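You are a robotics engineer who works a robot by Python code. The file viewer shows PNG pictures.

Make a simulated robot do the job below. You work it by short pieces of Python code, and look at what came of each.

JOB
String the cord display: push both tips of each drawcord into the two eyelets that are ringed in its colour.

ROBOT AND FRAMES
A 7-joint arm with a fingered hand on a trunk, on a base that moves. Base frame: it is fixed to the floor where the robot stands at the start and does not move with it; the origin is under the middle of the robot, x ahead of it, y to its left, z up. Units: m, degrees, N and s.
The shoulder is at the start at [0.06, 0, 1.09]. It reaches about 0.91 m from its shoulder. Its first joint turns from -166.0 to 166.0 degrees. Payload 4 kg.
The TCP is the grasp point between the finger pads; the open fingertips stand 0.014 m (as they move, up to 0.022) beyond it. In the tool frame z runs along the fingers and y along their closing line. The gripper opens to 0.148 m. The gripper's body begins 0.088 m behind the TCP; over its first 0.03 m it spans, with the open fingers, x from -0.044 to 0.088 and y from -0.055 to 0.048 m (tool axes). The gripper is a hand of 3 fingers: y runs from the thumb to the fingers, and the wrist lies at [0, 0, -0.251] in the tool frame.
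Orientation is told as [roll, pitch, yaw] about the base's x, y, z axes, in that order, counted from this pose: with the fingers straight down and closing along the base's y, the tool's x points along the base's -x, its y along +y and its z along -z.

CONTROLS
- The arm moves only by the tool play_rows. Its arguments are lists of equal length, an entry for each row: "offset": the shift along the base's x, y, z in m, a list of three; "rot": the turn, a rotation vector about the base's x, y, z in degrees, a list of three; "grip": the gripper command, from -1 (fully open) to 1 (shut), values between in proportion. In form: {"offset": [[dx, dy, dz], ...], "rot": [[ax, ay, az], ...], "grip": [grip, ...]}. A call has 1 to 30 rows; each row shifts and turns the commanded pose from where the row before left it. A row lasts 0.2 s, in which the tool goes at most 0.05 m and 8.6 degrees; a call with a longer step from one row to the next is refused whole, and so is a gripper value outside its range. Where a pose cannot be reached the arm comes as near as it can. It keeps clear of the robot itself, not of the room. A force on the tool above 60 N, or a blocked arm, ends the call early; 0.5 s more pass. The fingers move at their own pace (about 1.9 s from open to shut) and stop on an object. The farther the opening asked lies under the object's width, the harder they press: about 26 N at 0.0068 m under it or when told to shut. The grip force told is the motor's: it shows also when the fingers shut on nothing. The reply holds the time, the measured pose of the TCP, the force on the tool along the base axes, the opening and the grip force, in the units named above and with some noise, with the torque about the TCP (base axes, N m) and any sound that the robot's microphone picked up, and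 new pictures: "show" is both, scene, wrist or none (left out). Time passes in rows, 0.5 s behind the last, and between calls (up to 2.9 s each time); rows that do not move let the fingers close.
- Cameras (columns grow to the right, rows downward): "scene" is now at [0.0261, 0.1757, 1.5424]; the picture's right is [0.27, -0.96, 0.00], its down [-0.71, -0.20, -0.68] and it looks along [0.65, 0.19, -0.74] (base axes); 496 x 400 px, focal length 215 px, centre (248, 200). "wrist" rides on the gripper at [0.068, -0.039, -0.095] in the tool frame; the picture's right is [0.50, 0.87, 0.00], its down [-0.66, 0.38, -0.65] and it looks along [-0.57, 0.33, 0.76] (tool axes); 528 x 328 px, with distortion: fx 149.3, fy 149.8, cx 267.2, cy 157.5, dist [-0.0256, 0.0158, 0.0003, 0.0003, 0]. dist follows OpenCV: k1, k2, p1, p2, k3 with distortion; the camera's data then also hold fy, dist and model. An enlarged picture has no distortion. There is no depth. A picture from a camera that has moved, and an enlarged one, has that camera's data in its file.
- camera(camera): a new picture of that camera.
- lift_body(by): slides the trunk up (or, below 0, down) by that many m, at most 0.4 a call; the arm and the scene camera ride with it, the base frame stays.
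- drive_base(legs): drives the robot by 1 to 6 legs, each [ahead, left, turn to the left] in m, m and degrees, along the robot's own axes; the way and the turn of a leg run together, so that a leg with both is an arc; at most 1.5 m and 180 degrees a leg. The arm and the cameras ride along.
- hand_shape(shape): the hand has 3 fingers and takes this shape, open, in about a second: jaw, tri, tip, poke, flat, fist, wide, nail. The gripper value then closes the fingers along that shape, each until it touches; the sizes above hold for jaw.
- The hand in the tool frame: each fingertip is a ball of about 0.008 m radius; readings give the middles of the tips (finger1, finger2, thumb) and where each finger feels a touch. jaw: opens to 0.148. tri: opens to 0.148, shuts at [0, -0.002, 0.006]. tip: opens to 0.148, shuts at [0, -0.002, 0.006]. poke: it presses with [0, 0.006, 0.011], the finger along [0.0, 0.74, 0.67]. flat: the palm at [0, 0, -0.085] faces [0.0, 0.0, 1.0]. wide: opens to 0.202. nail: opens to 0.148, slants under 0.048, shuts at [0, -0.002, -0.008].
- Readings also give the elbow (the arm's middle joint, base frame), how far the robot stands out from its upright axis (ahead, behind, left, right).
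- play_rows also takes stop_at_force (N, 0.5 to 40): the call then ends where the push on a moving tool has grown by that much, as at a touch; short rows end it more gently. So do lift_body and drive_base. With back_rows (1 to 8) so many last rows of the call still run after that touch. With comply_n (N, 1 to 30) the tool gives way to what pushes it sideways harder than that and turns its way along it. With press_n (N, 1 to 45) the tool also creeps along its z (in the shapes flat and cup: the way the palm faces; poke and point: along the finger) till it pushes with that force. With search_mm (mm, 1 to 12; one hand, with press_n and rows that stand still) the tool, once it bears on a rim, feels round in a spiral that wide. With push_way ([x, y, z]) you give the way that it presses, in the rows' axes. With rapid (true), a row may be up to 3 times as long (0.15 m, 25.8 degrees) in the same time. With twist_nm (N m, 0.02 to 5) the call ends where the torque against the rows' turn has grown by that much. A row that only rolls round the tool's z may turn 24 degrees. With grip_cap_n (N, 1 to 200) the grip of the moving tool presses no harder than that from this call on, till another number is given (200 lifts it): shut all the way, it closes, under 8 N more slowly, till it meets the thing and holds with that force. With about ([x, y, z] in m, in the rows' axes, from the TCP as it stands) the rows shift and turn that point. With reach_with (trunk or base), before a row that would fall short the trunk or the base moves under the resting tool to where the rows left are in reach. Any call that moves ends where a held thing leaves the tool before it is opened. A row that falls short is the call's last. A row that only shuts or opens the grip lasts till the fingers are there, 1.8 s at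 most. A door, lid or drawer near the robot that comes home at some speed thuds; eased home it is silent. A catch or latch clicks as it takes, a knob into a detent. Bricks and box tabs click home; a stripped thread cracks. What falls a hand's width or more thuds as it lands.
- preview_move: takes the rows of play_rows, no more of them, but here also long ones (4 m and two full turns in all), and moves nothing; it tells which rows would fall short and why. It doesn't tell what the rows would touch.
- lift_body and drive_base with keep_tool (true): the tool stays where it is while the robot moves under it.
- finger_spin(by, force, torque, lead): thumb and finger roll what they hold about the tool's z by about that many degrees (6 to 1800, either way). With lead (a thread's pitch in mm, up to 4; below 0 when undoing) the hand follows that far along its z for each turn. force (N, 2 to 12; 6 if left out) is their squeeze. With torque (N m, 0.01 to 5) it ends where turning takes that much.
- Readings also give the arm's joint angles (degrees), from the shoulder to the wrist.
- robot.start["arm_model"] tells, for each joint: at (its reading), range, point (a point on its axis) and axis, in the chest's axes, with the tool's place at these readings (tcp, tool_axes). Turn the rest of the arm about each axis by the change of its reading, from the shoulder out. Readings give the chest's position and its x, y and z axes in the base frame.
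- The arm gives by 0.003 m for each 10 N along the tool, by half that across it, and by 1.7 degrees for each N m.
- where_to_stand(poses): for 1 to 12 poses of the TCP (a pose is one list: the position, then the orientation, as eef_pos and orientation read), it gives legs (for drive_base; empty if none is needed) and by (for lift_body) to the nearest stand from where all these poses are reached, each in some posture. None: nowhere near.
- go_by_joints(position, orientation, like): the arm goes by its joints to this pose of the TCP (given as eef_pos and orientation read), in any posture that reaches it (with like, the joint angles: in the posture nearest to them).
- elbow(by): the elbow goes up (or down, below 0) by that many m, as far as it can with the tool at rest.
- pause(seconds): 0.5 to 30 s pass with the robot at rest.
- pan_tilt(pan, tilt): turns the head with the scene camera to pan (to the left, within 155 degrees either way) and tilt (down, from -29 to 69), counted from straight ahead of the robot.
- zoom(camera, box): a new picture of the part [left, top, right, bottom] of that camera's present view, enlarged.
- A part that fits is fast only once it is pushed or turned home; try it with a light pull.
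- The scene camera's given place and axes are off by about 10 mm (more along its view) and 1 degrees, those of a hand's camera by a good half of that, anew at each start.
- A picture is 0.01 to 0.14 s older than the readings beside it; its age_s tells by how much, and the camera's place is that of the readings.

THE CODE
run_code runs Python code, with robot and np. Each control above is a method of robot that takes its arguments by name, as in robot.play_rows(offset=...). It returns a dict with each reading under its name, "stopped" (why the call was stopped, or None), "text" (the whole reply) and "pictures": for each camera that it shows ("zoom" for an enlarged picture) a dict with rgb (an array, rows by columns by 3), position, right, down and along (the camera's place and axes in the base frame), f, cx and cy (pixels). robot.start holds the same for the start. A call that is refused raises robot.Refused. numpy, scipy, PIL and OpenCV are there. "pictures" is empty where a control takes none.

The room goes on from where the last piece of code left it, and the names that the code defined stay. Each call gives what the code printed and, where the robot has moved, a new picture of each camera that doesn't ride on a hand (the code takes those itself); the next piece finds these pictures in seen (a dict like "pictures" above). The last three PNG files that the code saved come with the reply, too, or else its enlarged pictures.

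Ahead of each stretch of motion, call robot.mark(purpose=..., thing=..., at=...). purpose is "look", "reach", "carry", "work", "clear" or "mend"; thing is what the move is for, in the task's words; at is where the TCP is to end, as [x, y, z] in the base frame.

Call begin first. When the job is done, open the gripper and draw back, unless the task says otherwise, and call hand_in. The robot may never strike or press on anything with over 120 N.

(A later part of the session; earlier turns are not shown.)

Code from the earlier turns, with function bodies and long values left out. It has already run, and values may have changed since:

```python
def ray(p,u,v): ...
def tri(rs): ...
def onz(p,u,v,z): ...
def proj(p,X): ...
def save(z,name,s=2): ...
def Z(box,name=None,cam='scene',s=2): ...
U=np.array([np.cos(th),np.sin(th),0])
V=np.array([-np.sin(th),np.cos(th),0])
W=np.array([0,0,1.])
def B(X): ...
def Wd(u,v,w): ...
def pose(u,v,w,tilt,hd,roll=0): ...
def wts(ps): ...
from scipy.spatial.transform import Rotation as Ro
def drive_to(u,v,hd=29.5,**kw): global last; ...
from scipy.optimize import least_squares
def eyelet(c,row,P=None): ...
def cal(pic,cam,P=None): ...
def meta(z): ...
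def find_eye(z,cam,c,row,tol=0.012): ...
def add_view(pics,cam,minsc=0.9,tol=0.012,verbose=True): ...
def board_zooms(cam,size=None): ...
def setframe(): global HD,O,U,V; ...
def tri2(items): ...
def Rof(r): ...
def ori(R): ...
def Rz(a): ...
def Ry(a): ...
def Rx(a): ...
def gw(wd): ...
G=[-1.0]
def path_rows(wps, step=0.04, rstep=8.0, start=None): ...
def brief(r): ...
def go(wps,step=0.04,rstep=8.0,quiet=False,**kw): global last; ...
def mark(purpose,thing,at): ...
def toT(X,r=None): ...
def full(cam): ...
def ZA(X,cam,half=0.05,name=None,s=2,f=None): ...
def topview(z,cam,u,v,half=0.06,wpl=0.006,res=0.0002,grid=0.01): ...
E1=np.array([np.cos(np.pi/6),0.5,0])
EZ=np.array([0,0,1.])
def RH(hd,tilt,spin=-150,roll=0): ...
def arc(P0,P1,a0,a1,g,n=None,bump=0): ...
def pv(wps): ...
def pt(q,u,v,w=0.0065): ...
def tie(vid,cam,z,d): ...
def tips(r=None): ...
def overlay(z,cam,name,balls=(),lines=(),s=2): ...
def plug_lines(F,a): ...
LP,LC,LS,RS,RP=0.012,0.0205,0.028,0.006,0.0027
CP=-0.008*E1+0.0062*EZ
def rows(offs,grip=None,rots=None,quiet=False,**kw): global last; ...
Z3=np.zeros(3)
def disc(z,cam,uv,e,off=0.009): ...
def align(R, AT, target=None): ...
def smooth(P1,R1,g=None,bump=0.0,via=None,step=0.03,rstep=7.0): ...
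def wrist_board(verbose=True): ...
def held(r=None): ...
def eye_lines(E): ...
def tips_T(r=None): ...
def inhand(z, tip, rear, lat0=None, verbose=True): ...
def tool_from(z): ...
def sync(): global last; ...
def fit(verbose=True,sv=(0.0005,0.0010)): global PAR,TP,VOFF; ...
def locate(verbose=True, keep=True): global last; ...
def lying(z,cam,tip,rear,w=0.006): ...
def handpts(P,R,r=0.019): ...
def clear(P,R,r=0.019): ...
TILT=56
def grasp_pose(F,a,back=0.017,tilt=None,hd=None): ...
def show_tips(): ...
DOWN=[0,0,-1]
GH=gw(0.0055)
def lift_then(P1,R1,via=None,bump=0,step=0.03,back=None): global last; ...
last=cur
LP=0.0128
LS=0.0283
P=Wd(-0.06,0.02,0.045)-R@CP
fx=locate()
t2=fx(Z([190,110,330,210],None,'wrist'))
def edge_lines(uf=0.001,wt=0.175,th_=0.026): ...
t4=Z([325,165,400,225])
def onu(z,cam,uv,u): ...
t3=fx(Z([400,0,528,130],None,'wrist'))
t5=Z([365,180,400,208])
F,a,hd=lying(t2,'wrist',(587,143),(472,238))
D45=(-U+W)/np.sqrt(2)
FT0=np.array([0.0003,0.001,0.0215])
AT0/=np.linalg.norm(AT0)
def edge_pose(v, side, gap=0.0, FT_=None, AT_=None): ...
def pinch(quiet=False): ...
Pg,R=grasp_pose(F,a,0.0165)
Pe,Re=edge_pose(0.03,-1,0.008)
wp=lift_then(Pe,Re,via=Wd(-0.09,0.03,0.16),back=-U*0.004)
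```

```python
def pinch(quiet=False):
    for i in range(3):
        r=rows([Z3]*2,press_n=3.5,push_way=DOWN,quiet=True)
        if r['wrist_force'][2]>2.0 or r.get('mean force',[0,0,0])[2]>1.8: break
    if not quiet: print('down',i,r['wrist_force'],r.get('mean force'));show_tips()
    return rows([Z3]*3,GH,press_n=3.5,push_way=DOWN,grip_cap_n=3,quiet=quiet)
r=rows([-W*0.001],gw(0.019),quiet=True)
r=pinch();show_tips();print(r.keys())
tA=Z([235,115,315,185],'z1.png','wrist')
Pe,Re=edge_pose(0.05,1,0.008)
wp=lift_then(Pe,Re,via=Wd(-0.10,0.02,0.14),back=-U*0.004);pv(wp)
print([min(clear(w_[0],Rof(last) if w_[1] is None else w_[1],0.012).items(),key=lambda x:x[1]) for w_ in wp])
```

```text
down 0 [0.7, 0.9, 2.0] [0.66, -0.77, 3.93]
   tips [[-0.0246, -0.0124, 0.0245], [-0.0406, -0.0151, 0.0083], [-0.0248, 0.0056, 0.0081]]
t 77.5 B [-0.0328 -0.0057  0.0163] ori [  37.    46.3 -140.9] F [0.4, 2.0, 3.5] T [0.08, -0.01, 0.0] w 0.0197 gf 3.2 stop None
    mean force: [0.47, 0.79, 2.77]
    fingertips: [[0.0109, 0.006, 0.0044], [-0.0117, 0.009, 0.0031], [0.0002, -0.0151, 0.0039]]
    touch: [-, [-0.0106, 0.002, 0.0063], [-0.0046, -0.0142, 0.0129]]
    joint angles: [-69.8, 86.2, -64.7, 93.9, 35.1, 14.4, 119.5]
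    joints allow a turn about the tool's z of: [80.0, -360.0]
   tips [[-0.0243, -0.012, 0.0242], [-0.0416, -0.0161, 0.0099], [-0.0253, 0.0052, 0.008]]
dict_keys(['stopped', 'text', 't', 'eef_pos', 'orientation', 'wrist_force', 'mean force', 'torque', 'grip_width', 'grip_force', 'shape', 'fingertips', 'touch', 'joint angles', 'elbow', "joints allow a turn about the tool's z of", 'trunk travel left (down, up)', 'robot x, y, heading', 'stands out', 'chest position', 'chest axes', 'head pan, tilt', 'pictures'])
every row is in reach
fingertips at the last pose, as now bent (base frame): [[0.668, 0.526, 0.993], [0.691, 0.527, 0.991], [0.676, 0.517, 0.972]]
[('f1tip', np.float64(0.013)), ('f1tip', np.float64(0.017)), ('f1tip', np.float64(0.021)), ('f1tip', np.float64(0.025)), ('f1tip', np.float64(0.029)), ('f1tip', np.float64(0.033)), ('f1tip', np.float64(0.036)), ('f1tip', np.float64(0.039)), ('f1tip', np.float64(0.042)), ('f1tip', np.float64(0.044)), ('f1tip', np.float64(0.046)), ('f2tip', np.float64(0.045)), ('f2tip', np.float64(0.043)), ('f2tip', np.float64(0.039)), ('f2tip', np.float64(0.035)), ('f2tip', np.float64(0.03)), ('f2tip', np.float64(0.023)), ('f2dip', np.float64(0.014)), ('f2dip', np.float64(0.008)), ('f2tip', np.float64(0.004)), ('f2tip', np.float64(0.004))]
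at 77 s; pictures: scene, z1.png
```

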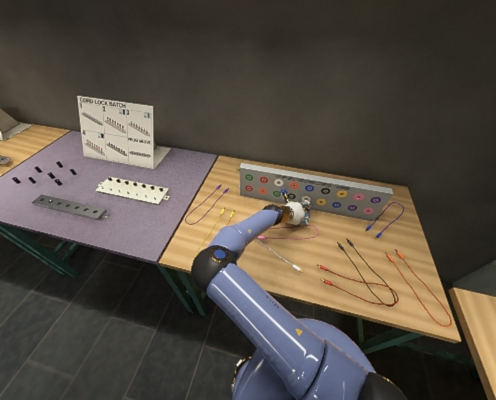

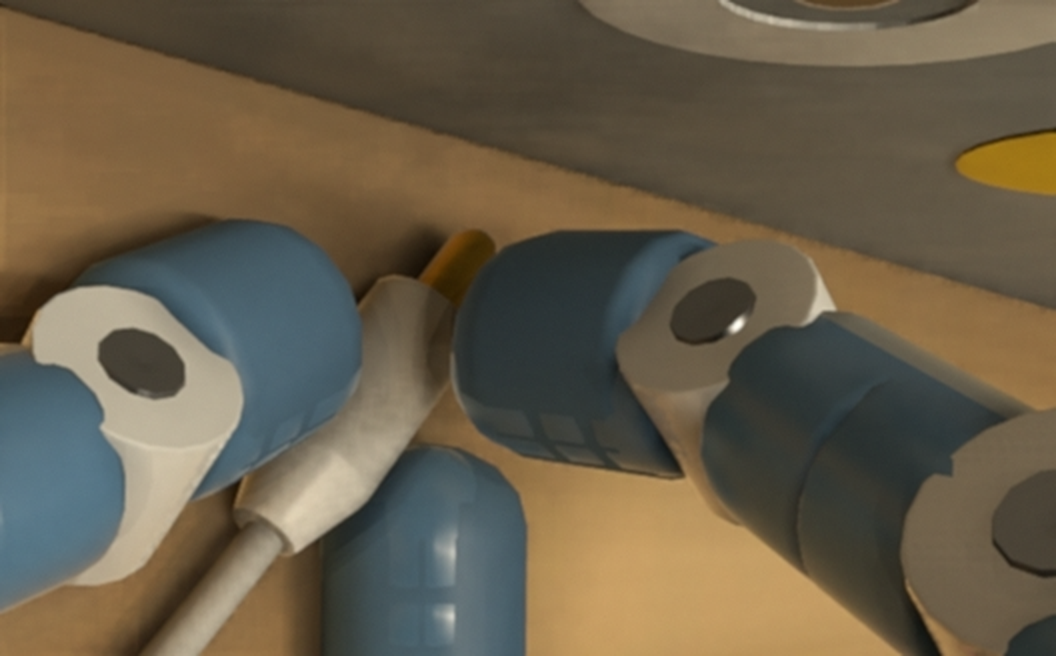

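```python
r=rows([Z3]*3,GH,press_n=2,push_way=DOWN,grip_cap_n=6);show_tips()
tA=Z([235,115,315,185],'z1.png','wrist')
```

```text
t 78.6 B [-0.0321 -0.0077  0.0163] ori [  36.8   46.2 -141. ] F [-0.1, 0.6, 1.3] T [0.04, 0.02, 0.02] w 0.0166 gf 5.1 stop None
    mean force: [-0.04, 0.94, 2.42]
    fingertips: [[0.006, 0.0031, 0.0024], [-0.0104, 0.0088, 0.0043], [0.0001, -0.0132, 0.0039]]
    touch: [-, [-0.0078, 0.0017, 0.0049], [-0.0045, -0.0108, 0.0083]]
    joint angles: [-69.8, 86.2, -64.7, 93.8, 35.1, 14.6, 119.5]
    joints allow a turn about the tool's z of: [80.0, -360.0]
   tips [[-0.0274, -0.011, 0.0206], [-0.0392, -0.0185, 0.0101], [-0.0254, 0.0016, 0.0087]]
at 79 s; pictures: scene, z1.png
```

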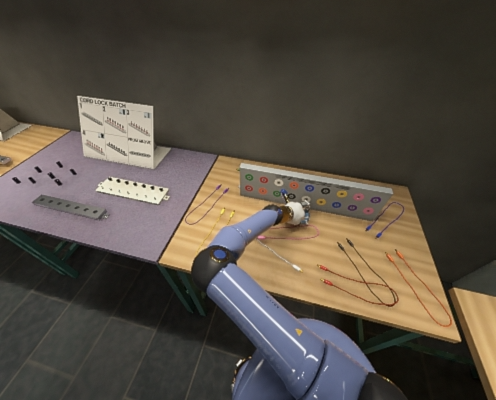

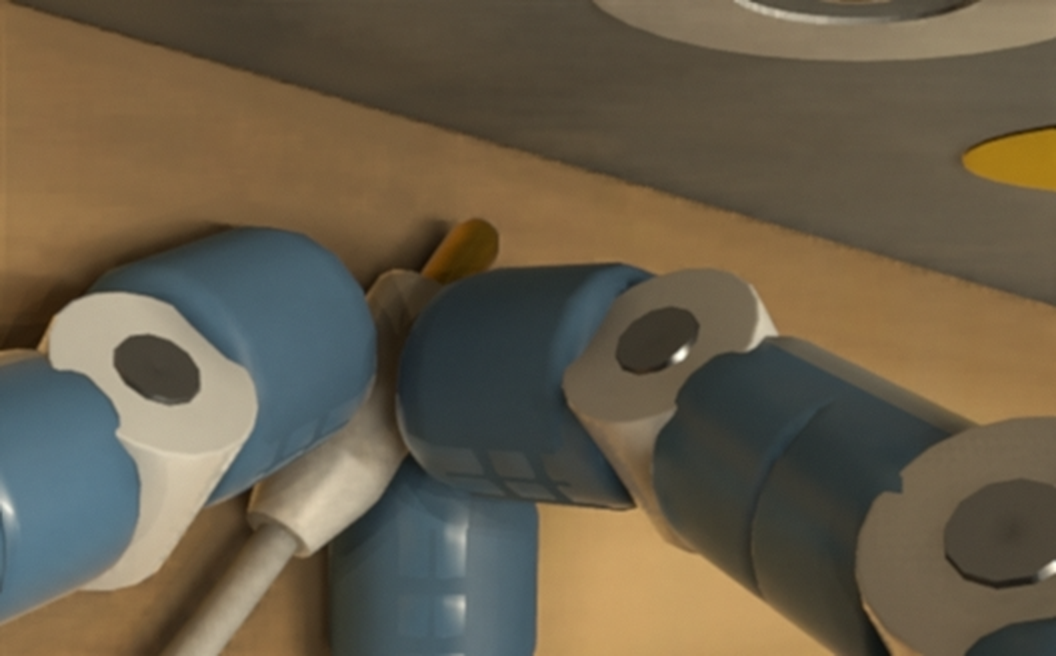

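```python
sync()
Pe,Re=edge_pose(0.05,1,0.008)
mark('carry','white drawcord',Pe)
r=go(lift_then(Pe,Re,via=Wd(-0.10,0.02,0.14),back=-U*0.002),rstep=8.5,grip_cap_n=3.5);print(last['elbow'])
sync()
t2=Z([215,100,335,200],None,'wrist');overlay(t2,'wrist','z1.png',lines=edge_lines(wt=0.170,th_=0.028))
t5=ZA(Wd(0,0.05,0.18),'scene',0.05);overlay(t5,'scene','z2.png',lines=edge_lines(wt=0.170,th_=0.028));
```

```text
t 83.2 B [-0.0199  0.0516  0.1858] ori [66.1  8.8  1.3] F [-0.5, -0.3, 0.2] T [-0.01, 0.02, 0.02] w 0.0122 gf 3.1 stop None
    fingertips: [[0.0069, 0.004, 0.0037], [-0.0111, 0.0059, 0.0055], [-0.0005, -0.0131, 0.0052]]
    touch: [-, [-0.0104, 0.0016, 0.0082], [-0.0046, -0.0104, 0.0062]]
    joint angles: [-37.5, 79.7, -79.3, 89.9, -39.9, -108.8, 78.4]
    joints allow a turn about the tool's z of: [110.0, -260.0]
[0.3834, 0.3756, 1.1382]
at 84 s; pictures: scene, z1.png, z2.png
```

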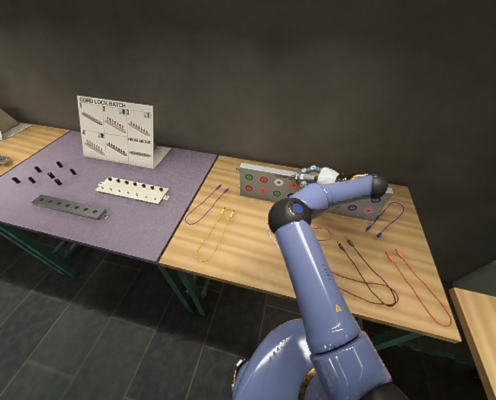

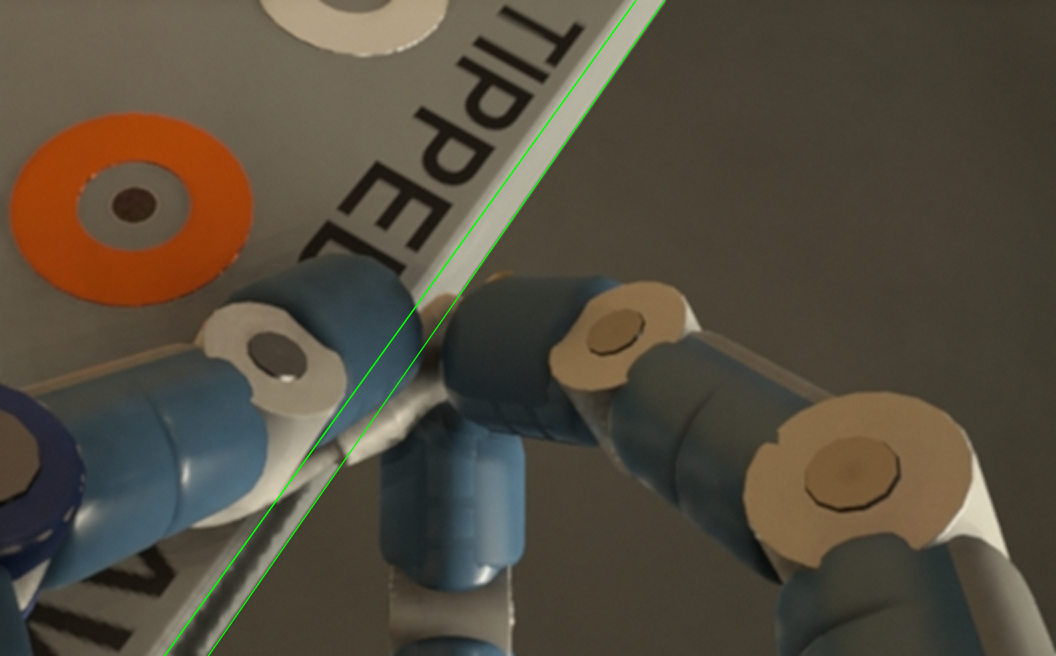

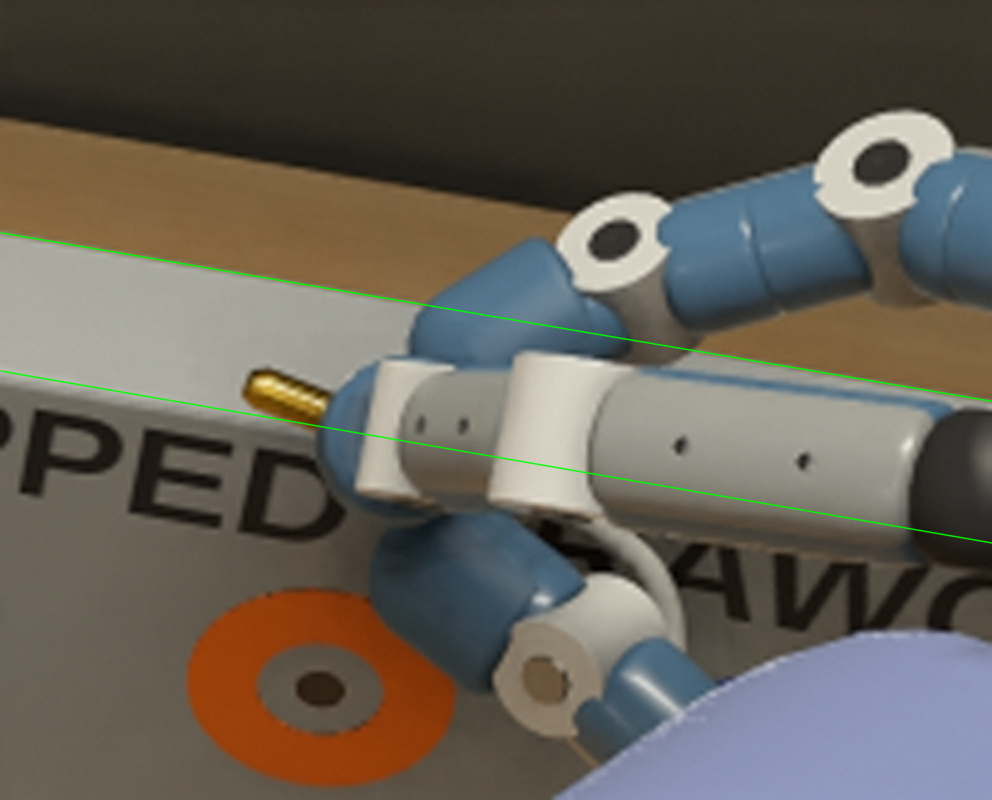

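```python
mark('work','white drawcord',Pe-D45*0.018)
def edge_rel():
    out=[]
    for t in tips():
        b=t-Wd(0.001,0,0.170);out.append(np.round([b@V,b@np.cross(D45,V),b@D45],4).tolist())
    print('   edge rel (v,lat,up)',out)
edge_rel()
r=rows([-D45*0.003]*3+[-D45*0.002],stop_at_force=5);sync();edge_rel()
t2=Z([215,100,335,200],'z1.png','wrist')
r=rows([-D45*0.002]*4,gw(0.012),stop_at_force=7);sync();edge_rel()
t2=Z([215,100,335,200],'z2.png','wrist')
t5=ZA(Wd(0,0.05,0.18),'scene',0.05,'z3.png')
```

```text
edge rel (v,lat,up) [[0.0596, 0.0029, 0.0287], [0.0528, -0.0078, 0.0156], [0.0524, 0.014, 0.0155]]
t 85.4 B [-0.0129  0.0509  0.1794] ori [66.2  8.8  1.2] F [-4.0, -1.6, 0.9] T [-0.01, 0.0, 0.0] w 0.012 gf 3.2 stop stopped in row 4: the force on the tool changed by as much as was asked; the commanded pose now lies on the row's line, as far along as the tool got
    fingertips: [[0.0069, 0.004, 0.0037], [-0.0096, 0.0074, 0.0053], [-0.0005, -0.0131, 0.0052]]
    touch: [-, [-0.0076, 0.0016, 0.0071], [-0.0042, -0.009, 0.0061]]
    joint angles: [-35.4, 75.4, -73.3, 88.3, -45.7, -104.6, 74.8]
    joints allow a turn about the tool's z of: [110.0, -260.0]
    stopped in row 4: the force on the tool changed by as much as was asked; the commanded pose now lies on the row's line, as far along as the tool got
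   edge rel (v,lat,up) [[0.0572, 0.0021, 0.0211], [0.0514, -0.0091, 0.0098], [0.05, 0.0132, 0.0079]]
t 86.7 B [-0.0087  0.049   0.1752] ori [66.2  8.8  1.2] F [-4.4, -1.4, -0.1] T [-0.02, 0.05, 0.03] w 0.0124 gf 0.0 stop None
    fingertips: [[0.0095, 0.0044, 0.0052], [-0.0105, 0.0075, 0.0054], [0.0006, -0.0145, 0.0064]]
    touch: [[0.0075, 0.0017, 0.0104], [-0.006, 0.0011, 0.0046], [-0.0003, -0.009, 0.0059]]
    joint angles: [-33.8, 74.3, -70.2, 86.7, -47.7, -102.4, 73.4]
    joints allow a turn about the tool's z of: [110.0, -270.0]
   edge rel (v,lat,up) [[0.0599, 0.0047, 0.0153], [0.0512, -0.008, 0.0022], [0.0513, 0.0166, 0.0005]]
at 87 s; pictures: scene, z1.png, z2.png, z3.png
```

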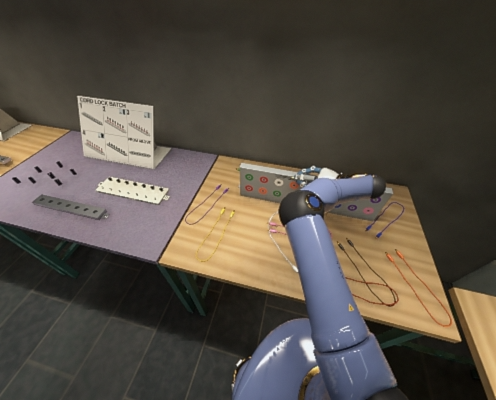

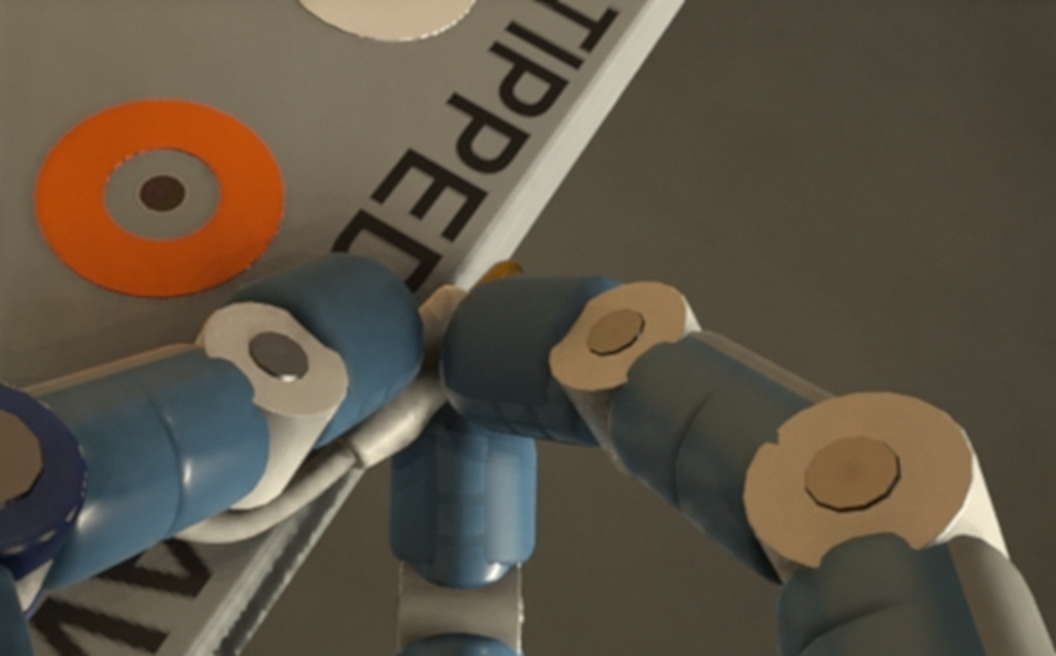

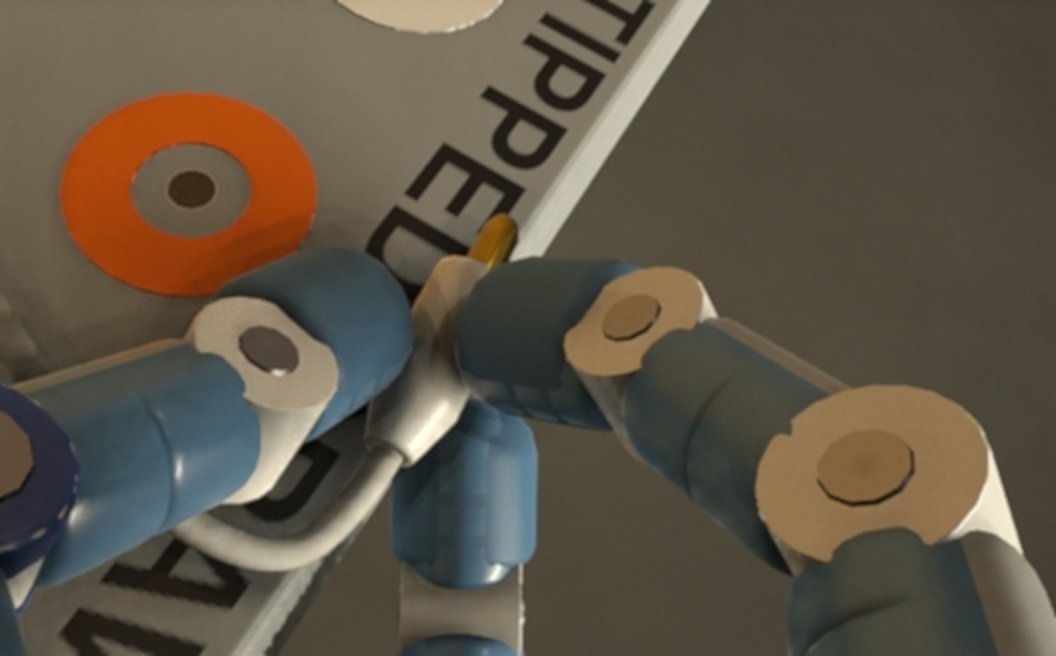

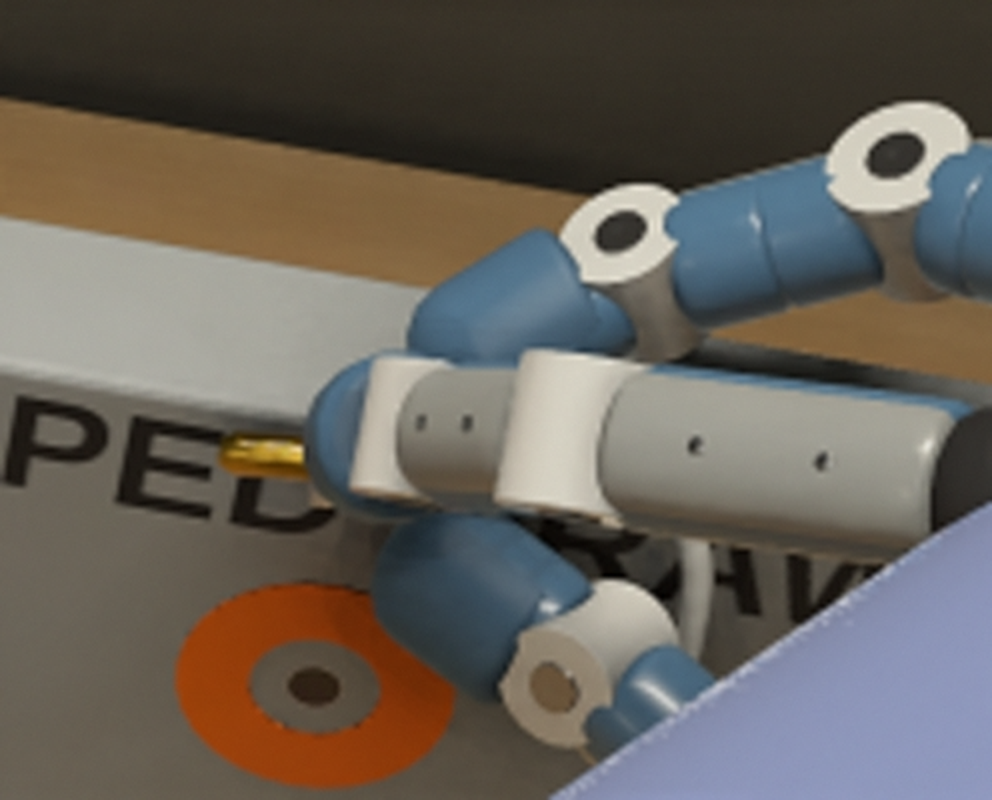

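```python
r=rows([U*0.001,U*0.001,Z3,Z3,Z3],[G[0],G[0],1,1,1],grip_cap_n=8);sync();edge_rel()
t2=Z([215,100,335,200],'z1.png','wrist')
r=rows([D45*0.004,D45*0.008,D45*0.008,Z3,Z3]);sync();edge_rel()
t2=Z([215,100,335,200],'z2.png','wrist')
t5=ZA(Wd(-0.015,0.05,0.19),'scene',0.05,'z3.png')
```

```text
t 88.8 B [-0.0065  0.0499  0.1755] ori [66.2  8.9  1.3] F [-7.1, -4.0, 0.6] T [-0.02, 0.06, 0.07] w 0.0129 gf 7.7 stop None
    mean force: [-7.69, -4.52, 0.08]
    fingertips: [[0.0107, 0.0042, 0.0048], [-0.0079, 0.0063, 0.004], [0.0006, -0.0145, 0.0064]]
    touch: [[0.0088, 0.0, 0.0104], [-0.0038, 0.001, 0.0031], [-0.0003, -0.009, 0.0052]]
    joint angles: [-33.5, 74.4, -70.1, 85.9, -47.8, -102.2, 73.8]
    joints allow a turn about the tool's z of: [110.0, -270.0]
   edge rel (v,lat,up) [[0.0591, 0.002, 0.0149], [0.0499, -0.009, 0.0028], [0.0502, 0.0132, -0.001]]
t 90.0 B [-0.0189  0.0503  0.1898] ori [66.3  8.7  0.9] F [-0.1, 0.7, 0.2] T [0.0, 0.01, -0.02] w 0.01 gf 5.2 stop None
    mean force: [0.2, -0.32, 0.08]
    fingertips: [[0.0086, 0.0048, 0.0054], [-0.0093, 0.0057, 0.0048], [-0.0005, -0.0138, 0.0056]]
    touch: [[0.0051, 0.0011, 0.0066], [-0.0051, 0.0022, 0.0035], [0.0003, -0.0081, 0.0061]]
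    joint angles: [-34.8, 70.1, -68.8, 89.9, -51.6, -101.6, 71.6]
    joints allow a turn about the tool's z of: [110.0, -260.0]
   edge rel (v,lat,up) [[0.0607, -0.0003, 0.0317], [0.0517, -0.0101, 0.0196], [0.0512, 0.0112, 0.0174]]
at 91 s; pictures: scene, z1.png, z2.png, z3.png
```

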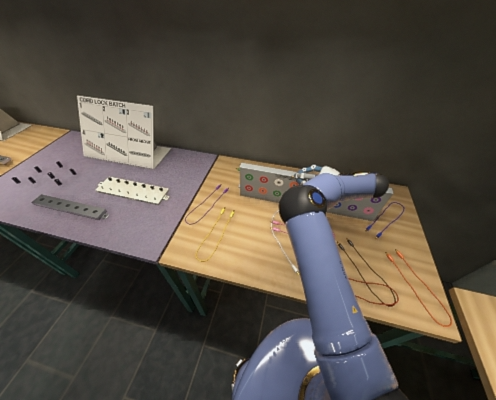

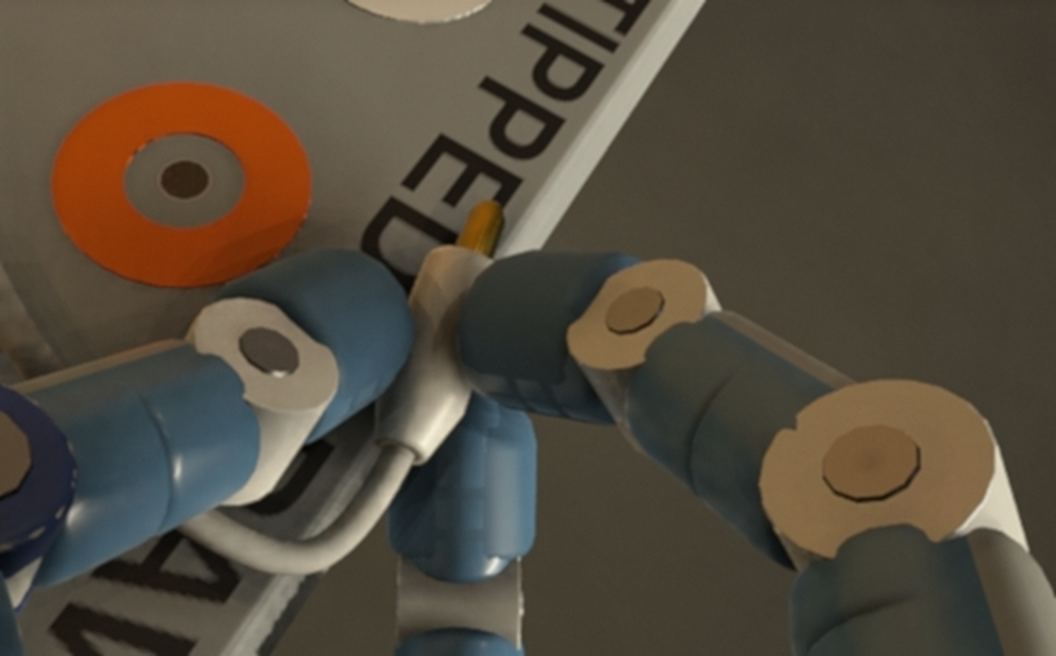

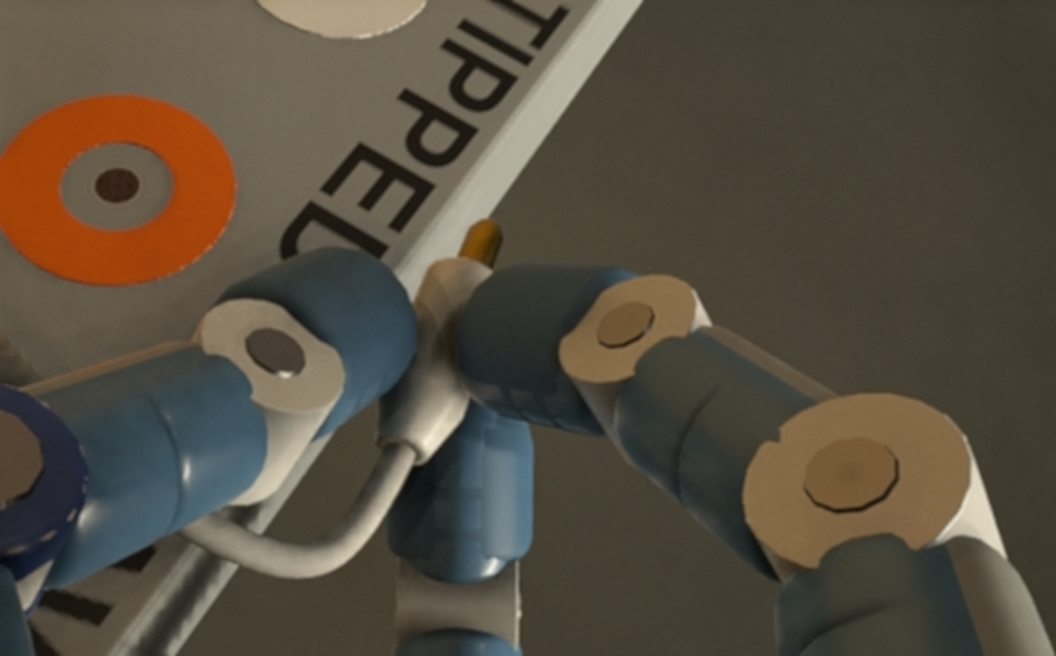

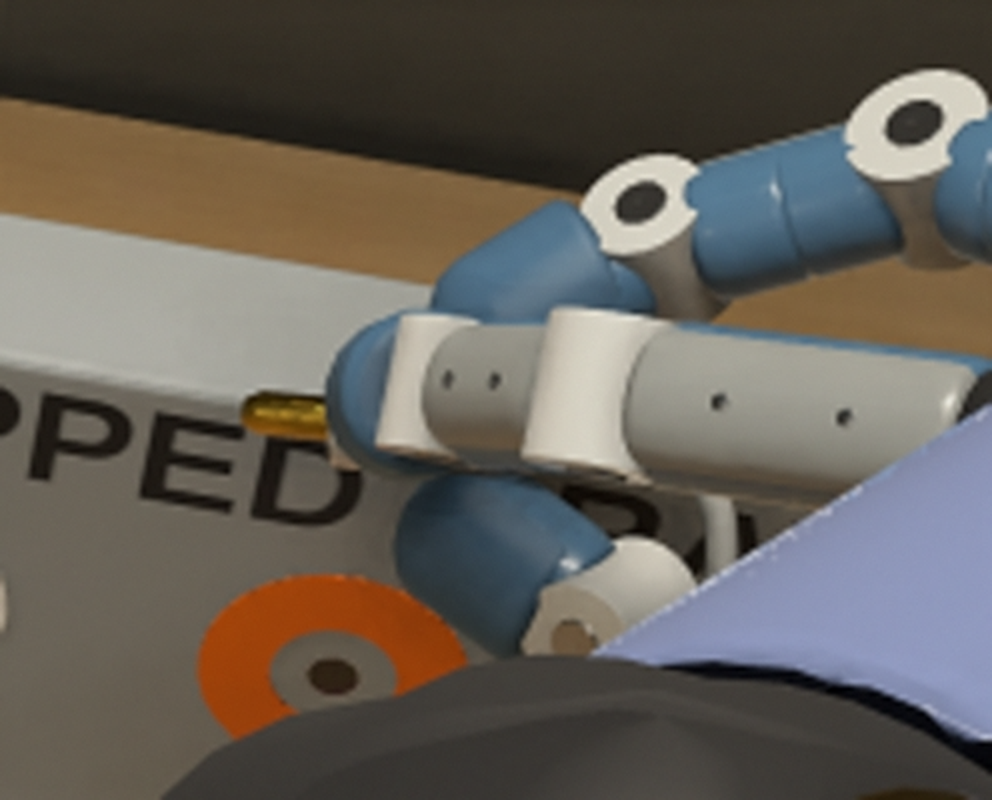

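```python
def touches(r=None):
    r=last if r is None else r
    return [None if (t is None or isinstance(t,str)) else np.array(t,float) for t in r.get('touch',[None]*3)]
def inhand3(z,tip,rear,sc=None,verbose=True,hist=None):
    q=cal(z,'wrist');Pt,Rt=tool_from(z);rs=[]
    for uv in(tip,rear):
        o,d=ray(q,uv[0]/2,uv[1]/2);rs.append((Rt.T@(o-Pt),Rt.T@d))
    hist=[last] if hist is None else hist
    T=np.mean([tips_T(h) for h in hist],0);TC=[t for h in hist for t in touches(h) if t is not None]
    if sc is not None:
        o,d=ray(cal(sc[0],'scene'),sc[1][0]/2,sc[1][1]/2);so,sd=Rt.T@(o-Pt),Rt.T@d
    def geo(x):
        A=rs[0][0]+x[0]*rs[0][1];Bq=rs[1][0]+x[1]*rs[1][1];return A,Bq,(A-Bq)/np.linalg.norm(A-Bq)
    def res(x):
        A,Bq,a=geo(x);dist=lambda X:np.linalg.norm(np.cross(X-A,a))
        out=[(np.linalg.norm(A-Bq)-(LS+LP-RP))/0.0004]
        out+=[(dist(t)-x[2])/0.0006 for t in T]+[(x[2]-0.012)/0.001]
        out+=[(dist(t)-0.0055)/0.0007 for t in TC]
        if sc is not None: out+=list(np.cross(A-so,sd)/0.0007)
        return out
    s=least_squares(res,[0.145,0.115,0.012],x_scale=0.001);A,Bq,a=geo(s.x);F=A-(LP-RP)*a
    if verbose:
        n=np.cross(E1,EZ);b=n-a*(a@n);b/=np.linalg.norm(b);c=np.cross(a,b);c*=np.sign(c@E1)
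        print('FT',F.round(4),'AT',a.round(3),'pitch',np.degrees(np.arctan2(a@EZ,a@E1)).round(1),'yaw',np.degrees(np.arcsin(a@n)).round(1),'tips',[np.round([(t-F)@a,(t-F)@b,(t-F)@c],4).tolist() for t in T],'res',np.round(s.fun,1))
    return F,a
print(last['touch'])
FT,AT=inhand3(t2,(484,237),(401,451))
FT,AT=inhand3(t2,(484,237),(401,451),(t5,(262,412)))
overlay(t2,'wrist','z1.png',[(t,0.008) for t in tips()],lines=plug_lines(*held()));
```

```text
[[0.0051, 0.0011, 0.0066], [-0.0051, 0.0022, 0.0035], [0.0003, -0.0081, 0.0061]]
FT [ 0.0049 -0.0003  0.0211] AT [0.346 0.124 0.93 ] pitch 68.7 yaw 3.7 tips [[-0.0127, -0.0018, 0.0111], [-0.0193, -0.0111, -0.0027], [-0.0179, 0.0102, -0.005]] res [-0.1 -0.3  0.  -0.1 -0.6  0.9  0.6  0.5]
FT [ 0.005  -0.0004  0.0208] AT [0.35  0.123 0.929] pitch 68.6 yaw 3.9 tips [[-0.0124, -0.0019, 0.011], [-0.0191, -0.0112, -0.0028], [-0.0177, 0.0101, -0.0051]] res [-0.5 -0.4  0.2 -0.2 -0.6  0.7  0.8  0.4  0.5 -1.   0. ]
at 91 s; pictures: z1.png
```

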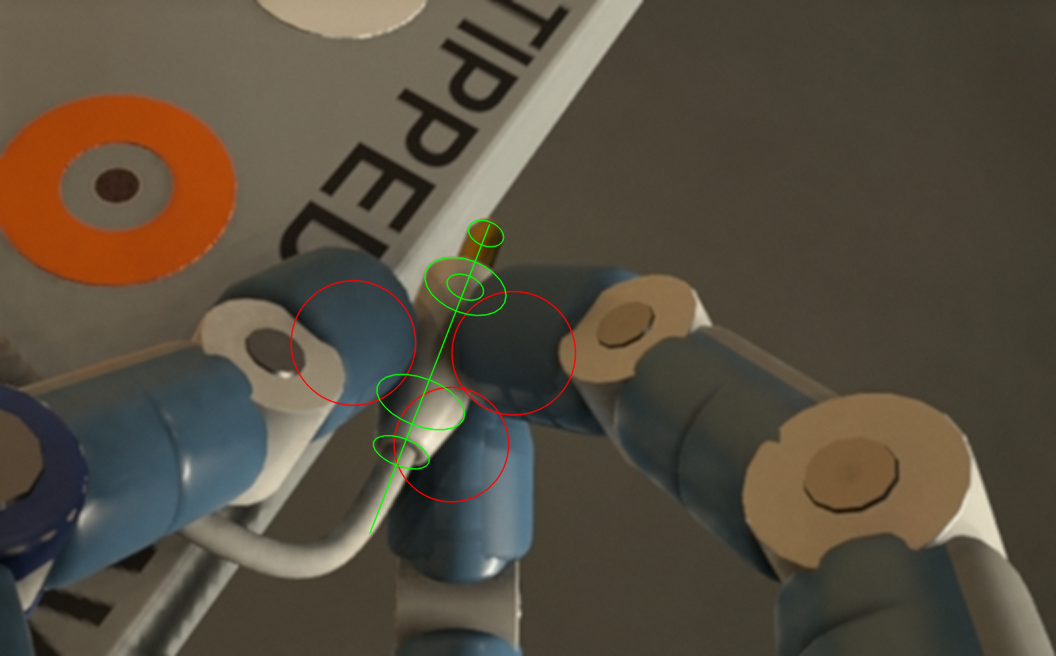

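```python
def ins_R(AT):
    # top finger up, plug axis along U
    up=E1-AT*(E1@AT);up/=np.linalg.norm(up)
    return np.array([U,np.cross(W,U),W]).T@np.array([AT,np.cross(up,AT),up])
def minclear(wp,r=0.014):
    Rl=Rof(last);out=[]
    for w_ in wp:
        Rl=Rl if w_[1] is None else w_[1]
        if w_[0] is None: continue
        k,v=min(clear(w_[0],Rl,r).items(),key=lambda x:x[1]);out.append((k,float(v)))
    return out
E=eyelet(4,0);Ri=ins_R(AT);Pi=E-U*(LP+0.005)-Ri@FT
wp=smooth(Pi,Ri,via=Wd(-0.10,0.02,0.13));pv(wp);print(minclear(wp))
mark('carry','white drawcord',E-Ri@FT)
r=go(wp+[(None,None,None)],rstep=8.5);print(last['elbow'])
fx=locate();F,a=held();print(B(F+LP*a)-B(E))
t2=fx(Z([235,115,315,185],'z2.png','wrist'))
overlay(t2,'wrist','z3.png',lines=plug_lines(*held())+eye_lines(E));
```

```text
every row is in reach
fingertips at the last pose, as now bent (base frame): [[0.693, 0.469, 0.871], [0.692, 0.458, 0.858], [0.683, 0.477, 0.855]]
[('f2tip', 0.003), ('f2dip', 0.006), ('f2dip', 0.013), ('f2dip', 0.023), ('f2tip', 0.031), ('f2tip', 0.037), ('f2tip', 0.041), ('f2tip', 0.044), ('f2tip', 0.045), ('f1tip', 0.043), ('f1tip', 0.038), ('f1tip', 0.032), ('f1tip', 0.025), ('f1tip', 0.018)]
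t 94.1 B [-0.0379 -0.0032  0.0649] ori [ 53.4  52.4 -94.1] F [-0.6, 0.3, 0.6] T [0.02, -0.05, 0.02] w 0.0097 gf 5.3 stop None
    fingertips: [[0.0078, 0.0049, 0.0052], [-0.0093, 0.0057, 0.0048], [-0.0005, -0.0138, 0.0056]]
    touch: [[0.004, 0.0004, 0.0071], [-0.0052, 0.0023, 0.0043], [0.0001, -0.008, 0.0066]]
    joint angles: [-49.9, 59.6, -36.2, 118.8, 19.1, -48.5, 86.9]
    joints allow a turn about the tool's z of: [210.0, -360.0]
[0.2976, 0.3777, 1.2278]
locate [(3, 0), (4, 0), (4, 1), (5, 1), (6, 0), (6, 1)] shift [-0.4 -0.7  0. ] [-0.04  0.09 -0.07] rms 0.44
[-0.00476304 -0.00232379 -0.00016966]
at 94 s; pictures: scene, z2.png, z3.png
```

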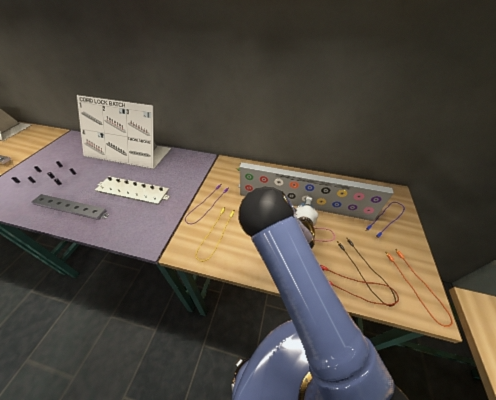

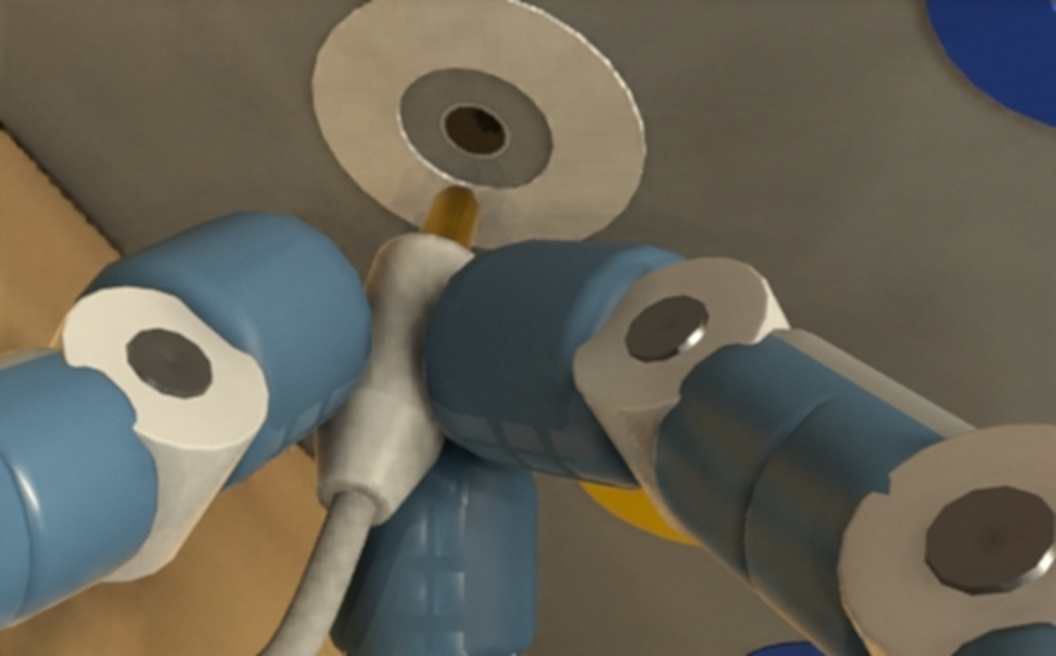

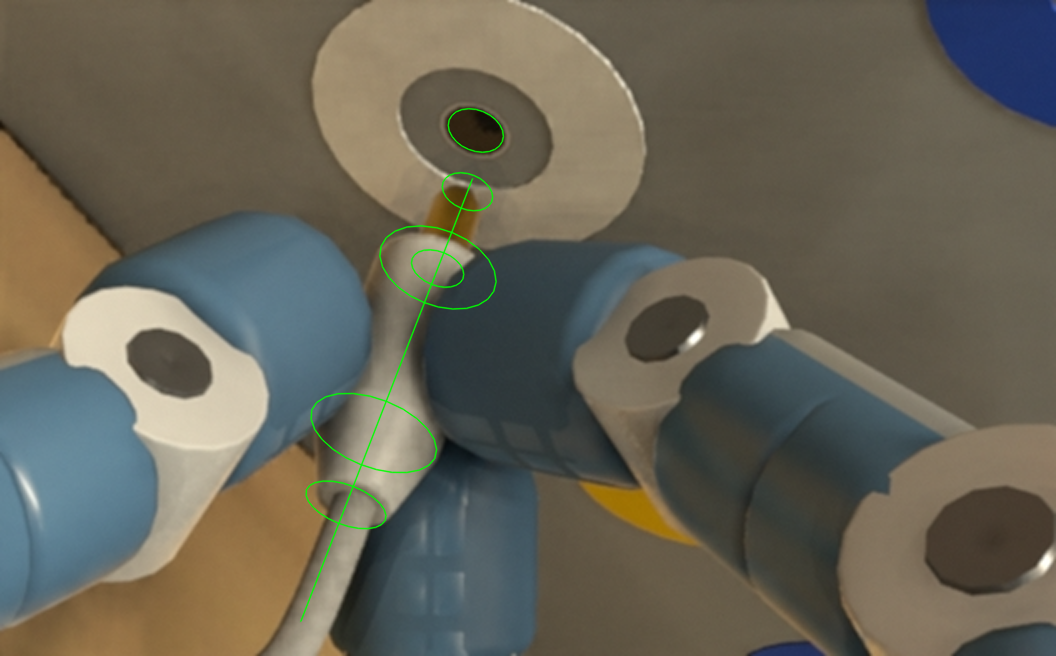

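```python
FT,AT=inhand3(t2,(457,208),(355,503))
F,a=held();print(B(F+LP*a)-B(E),'hd',np.degrees(np.arctan2(a@V,a@U)),'pitch',np.degrees(np.arcsin(a[2])))
Ri=ins_R(AT);Pi=E-U*(LP+0.002)-Ri@FT
mark('work','white drawcord',E-Ri@FT)
r=go([(Pi,Ri,None),(None,None,None)],quiet=True)
fx=locate();F,a=held();print(B(F+LP*a)-B(E))
t2=fx(Z([235,115,315,185],None,'wrist'));overlay(t2,'wrist','z1.png',lines=plug_lines(*held())+eye_lines(E))
d=E-(F+LP*a);d-=U*(d@U)
r=rows([d+U*0.0005]+[U*0.0015]*9,stop_at_force=6)
fx=locate();F,a=held();print(B(F+LP*a)-B(E))
t2=fx(Z([235,115,315,185],'z2.png','wrist'))
overlay(t2,'wrist','z3.png',lines=plug_lines(*held())+eye_lines(E));
```

```text
FT [ 0.0035 -0.      0.0217] AT [0.278 0.115 0.954] pitch 72.6 yaw 2.2 tips [[-0.0139, -0.0016, 0.0108], [-0.019, -0.0106, -0.0028], [-0.018, 0.0106, -0.0051]] res [ 0.1 -0.7 -0.5  0.8 -0.7 -0.8  0.3  1. ]
[-0.00448061 -0.00385687 -0.00236277] hd -1.587666736265909 pitch -4.066641992709276
locate [(3, 0), (3, 1), (4, 0), (4, 1), (5, 1)] shift [-0.   0.1 -1. ] [ 0.06  0.03 -0.09] rms 0.31
[-2.82339936e-03 -7.30478416e-05 -2.53416256e-04]
t 97.2 B [-0.025   0.0006  0.0652] ori [ 58.   55.4 -88.6] F [-4.7, -3.2, 1.1] T [0.0, -0.01, -0.01] w 0.01 gf 8.1 stop None
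    fingertips: [[0.007, 0.0045, 0.0053], [-0.0093, 0.0057, 0.0048], [-0.0005, -0.0138, 0.0056]]
    touch: [[0.0038, 0.0007, 0.0058], [-0.005, 0.0023, 0.0035], [0.0, -0.0098, 0.0052]]
    joint angles: [-48.9, 63.2, -36.3, 116.3, 19.4, -53.2, 89.0]
    joints allow a turn about the tool's z of: [210.0, -350.0]
locate [(3, 0), (3, 1), (4, 1), (5, 0), (5, 1)] shift [-0.8 -0.6 -0.3] [ 0.    0.06 -0.1 ] rms 0.46
[0.00917579 0.00012168 0.00019118]
at 97 s; pictures: scene, z1.png, z2.png, z3.png
```

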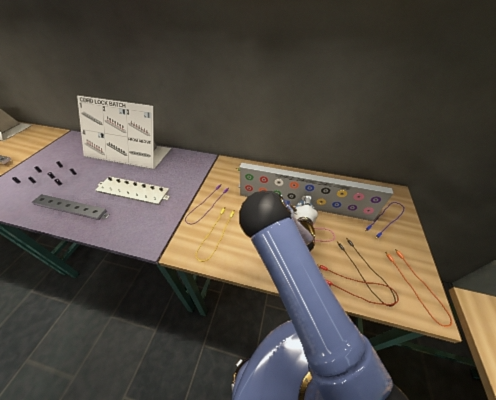

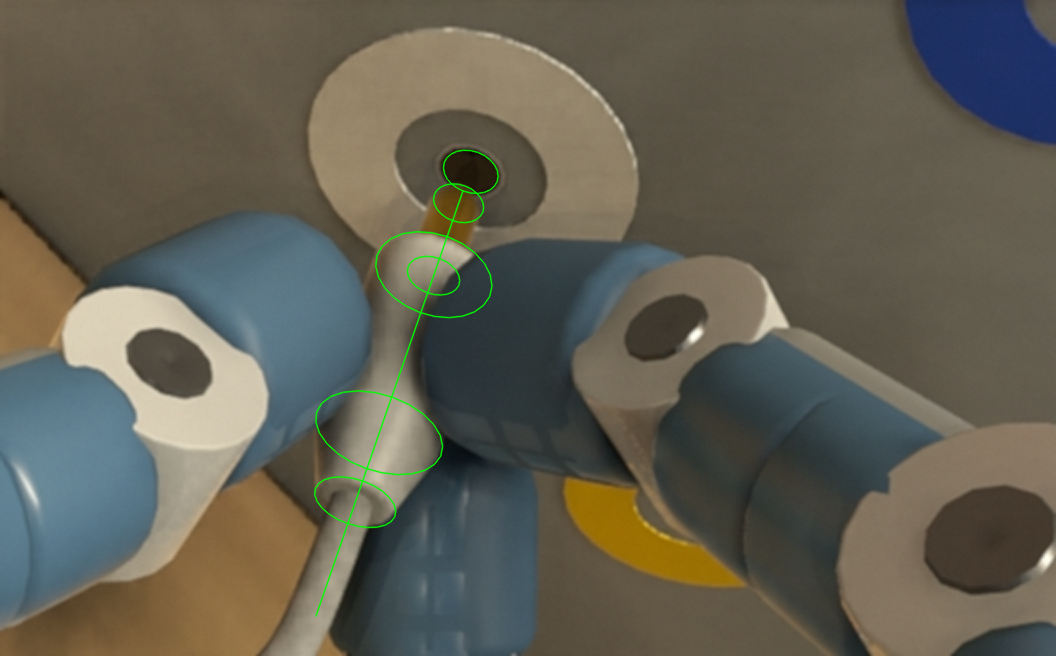

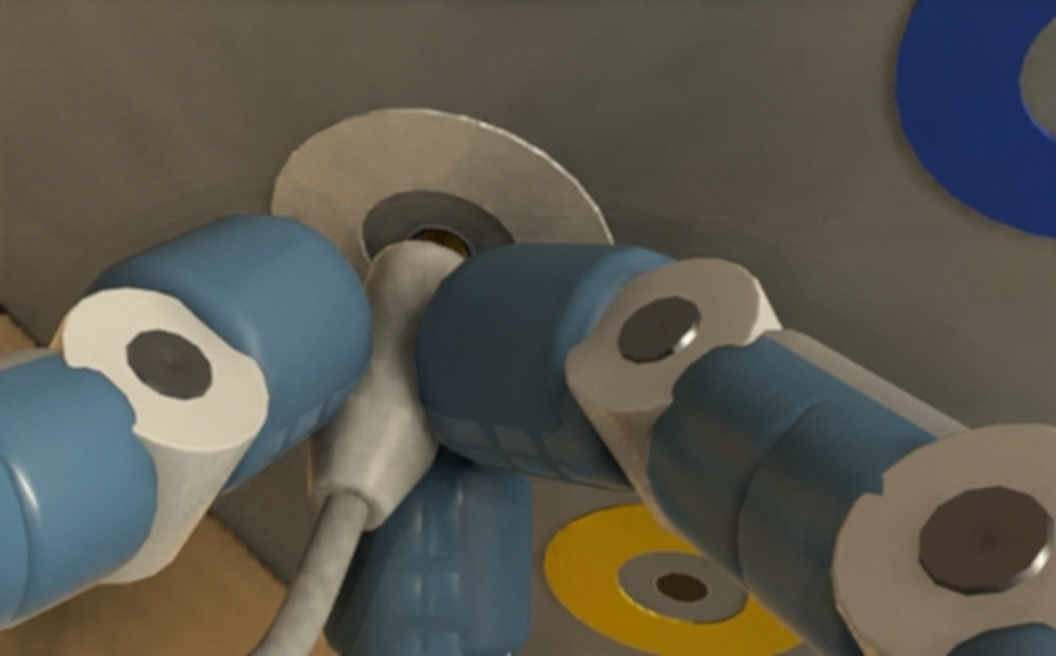

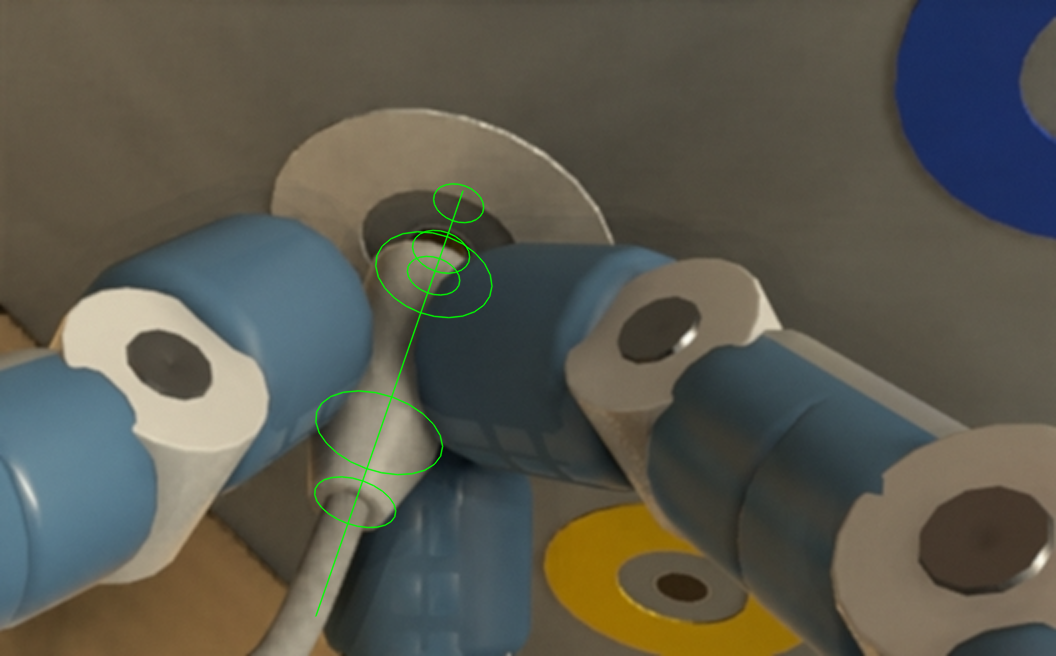

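```python
r=rows([U*0.0015]*5+[Z3],stop_at_force=10,grip_cap_n=14)
fx=locate();F,a=held();print(B(F+LP*a)-B(E))
t2=fx(Z([235,115,315,185],'z2.png','wrist'))
overlay(t2,'wrist','z3.png',lines=plug_lines(E,U)+eye_lines(E));
```

```text
t 98.6 B [-0.0192 -0.0007  0.065 ] ori [ 58.1  55.2 -88.7] F [-8.9, -6.0, -1.5] T [-0.03, 0.03, 0.03] w 0.0102 gf 13.8 stop None
    fingertips: [[0.007, 0.0042, 0.0039], [-0.0079, 0.0069, 0.0038], [0.0008, -0.0133, 0.0058]]
    touch: [[0.003, 0.0007, 0.0061], [-0.0049, 0.0014, 0.0036], [0.0003, -0.0095, 0.0047]]
    joint angles: [-48.3, 63.4, -36.2, 114.9, 19.2, -52.3, 88.8]
    joints allow a turn about the tool's z of: [210.0, -350.0]
    heard: snap
locate [(3, 0), (3, 1), (4, 1), (5, 0), (5, 1)] shift [-0.  0. -0.] [-0.01  0.01 -0.07] rms 0.48
[0.01551325 0.00010514 0.00039635]
at 99 s; pictures: scene, z2.png, z3.png
```

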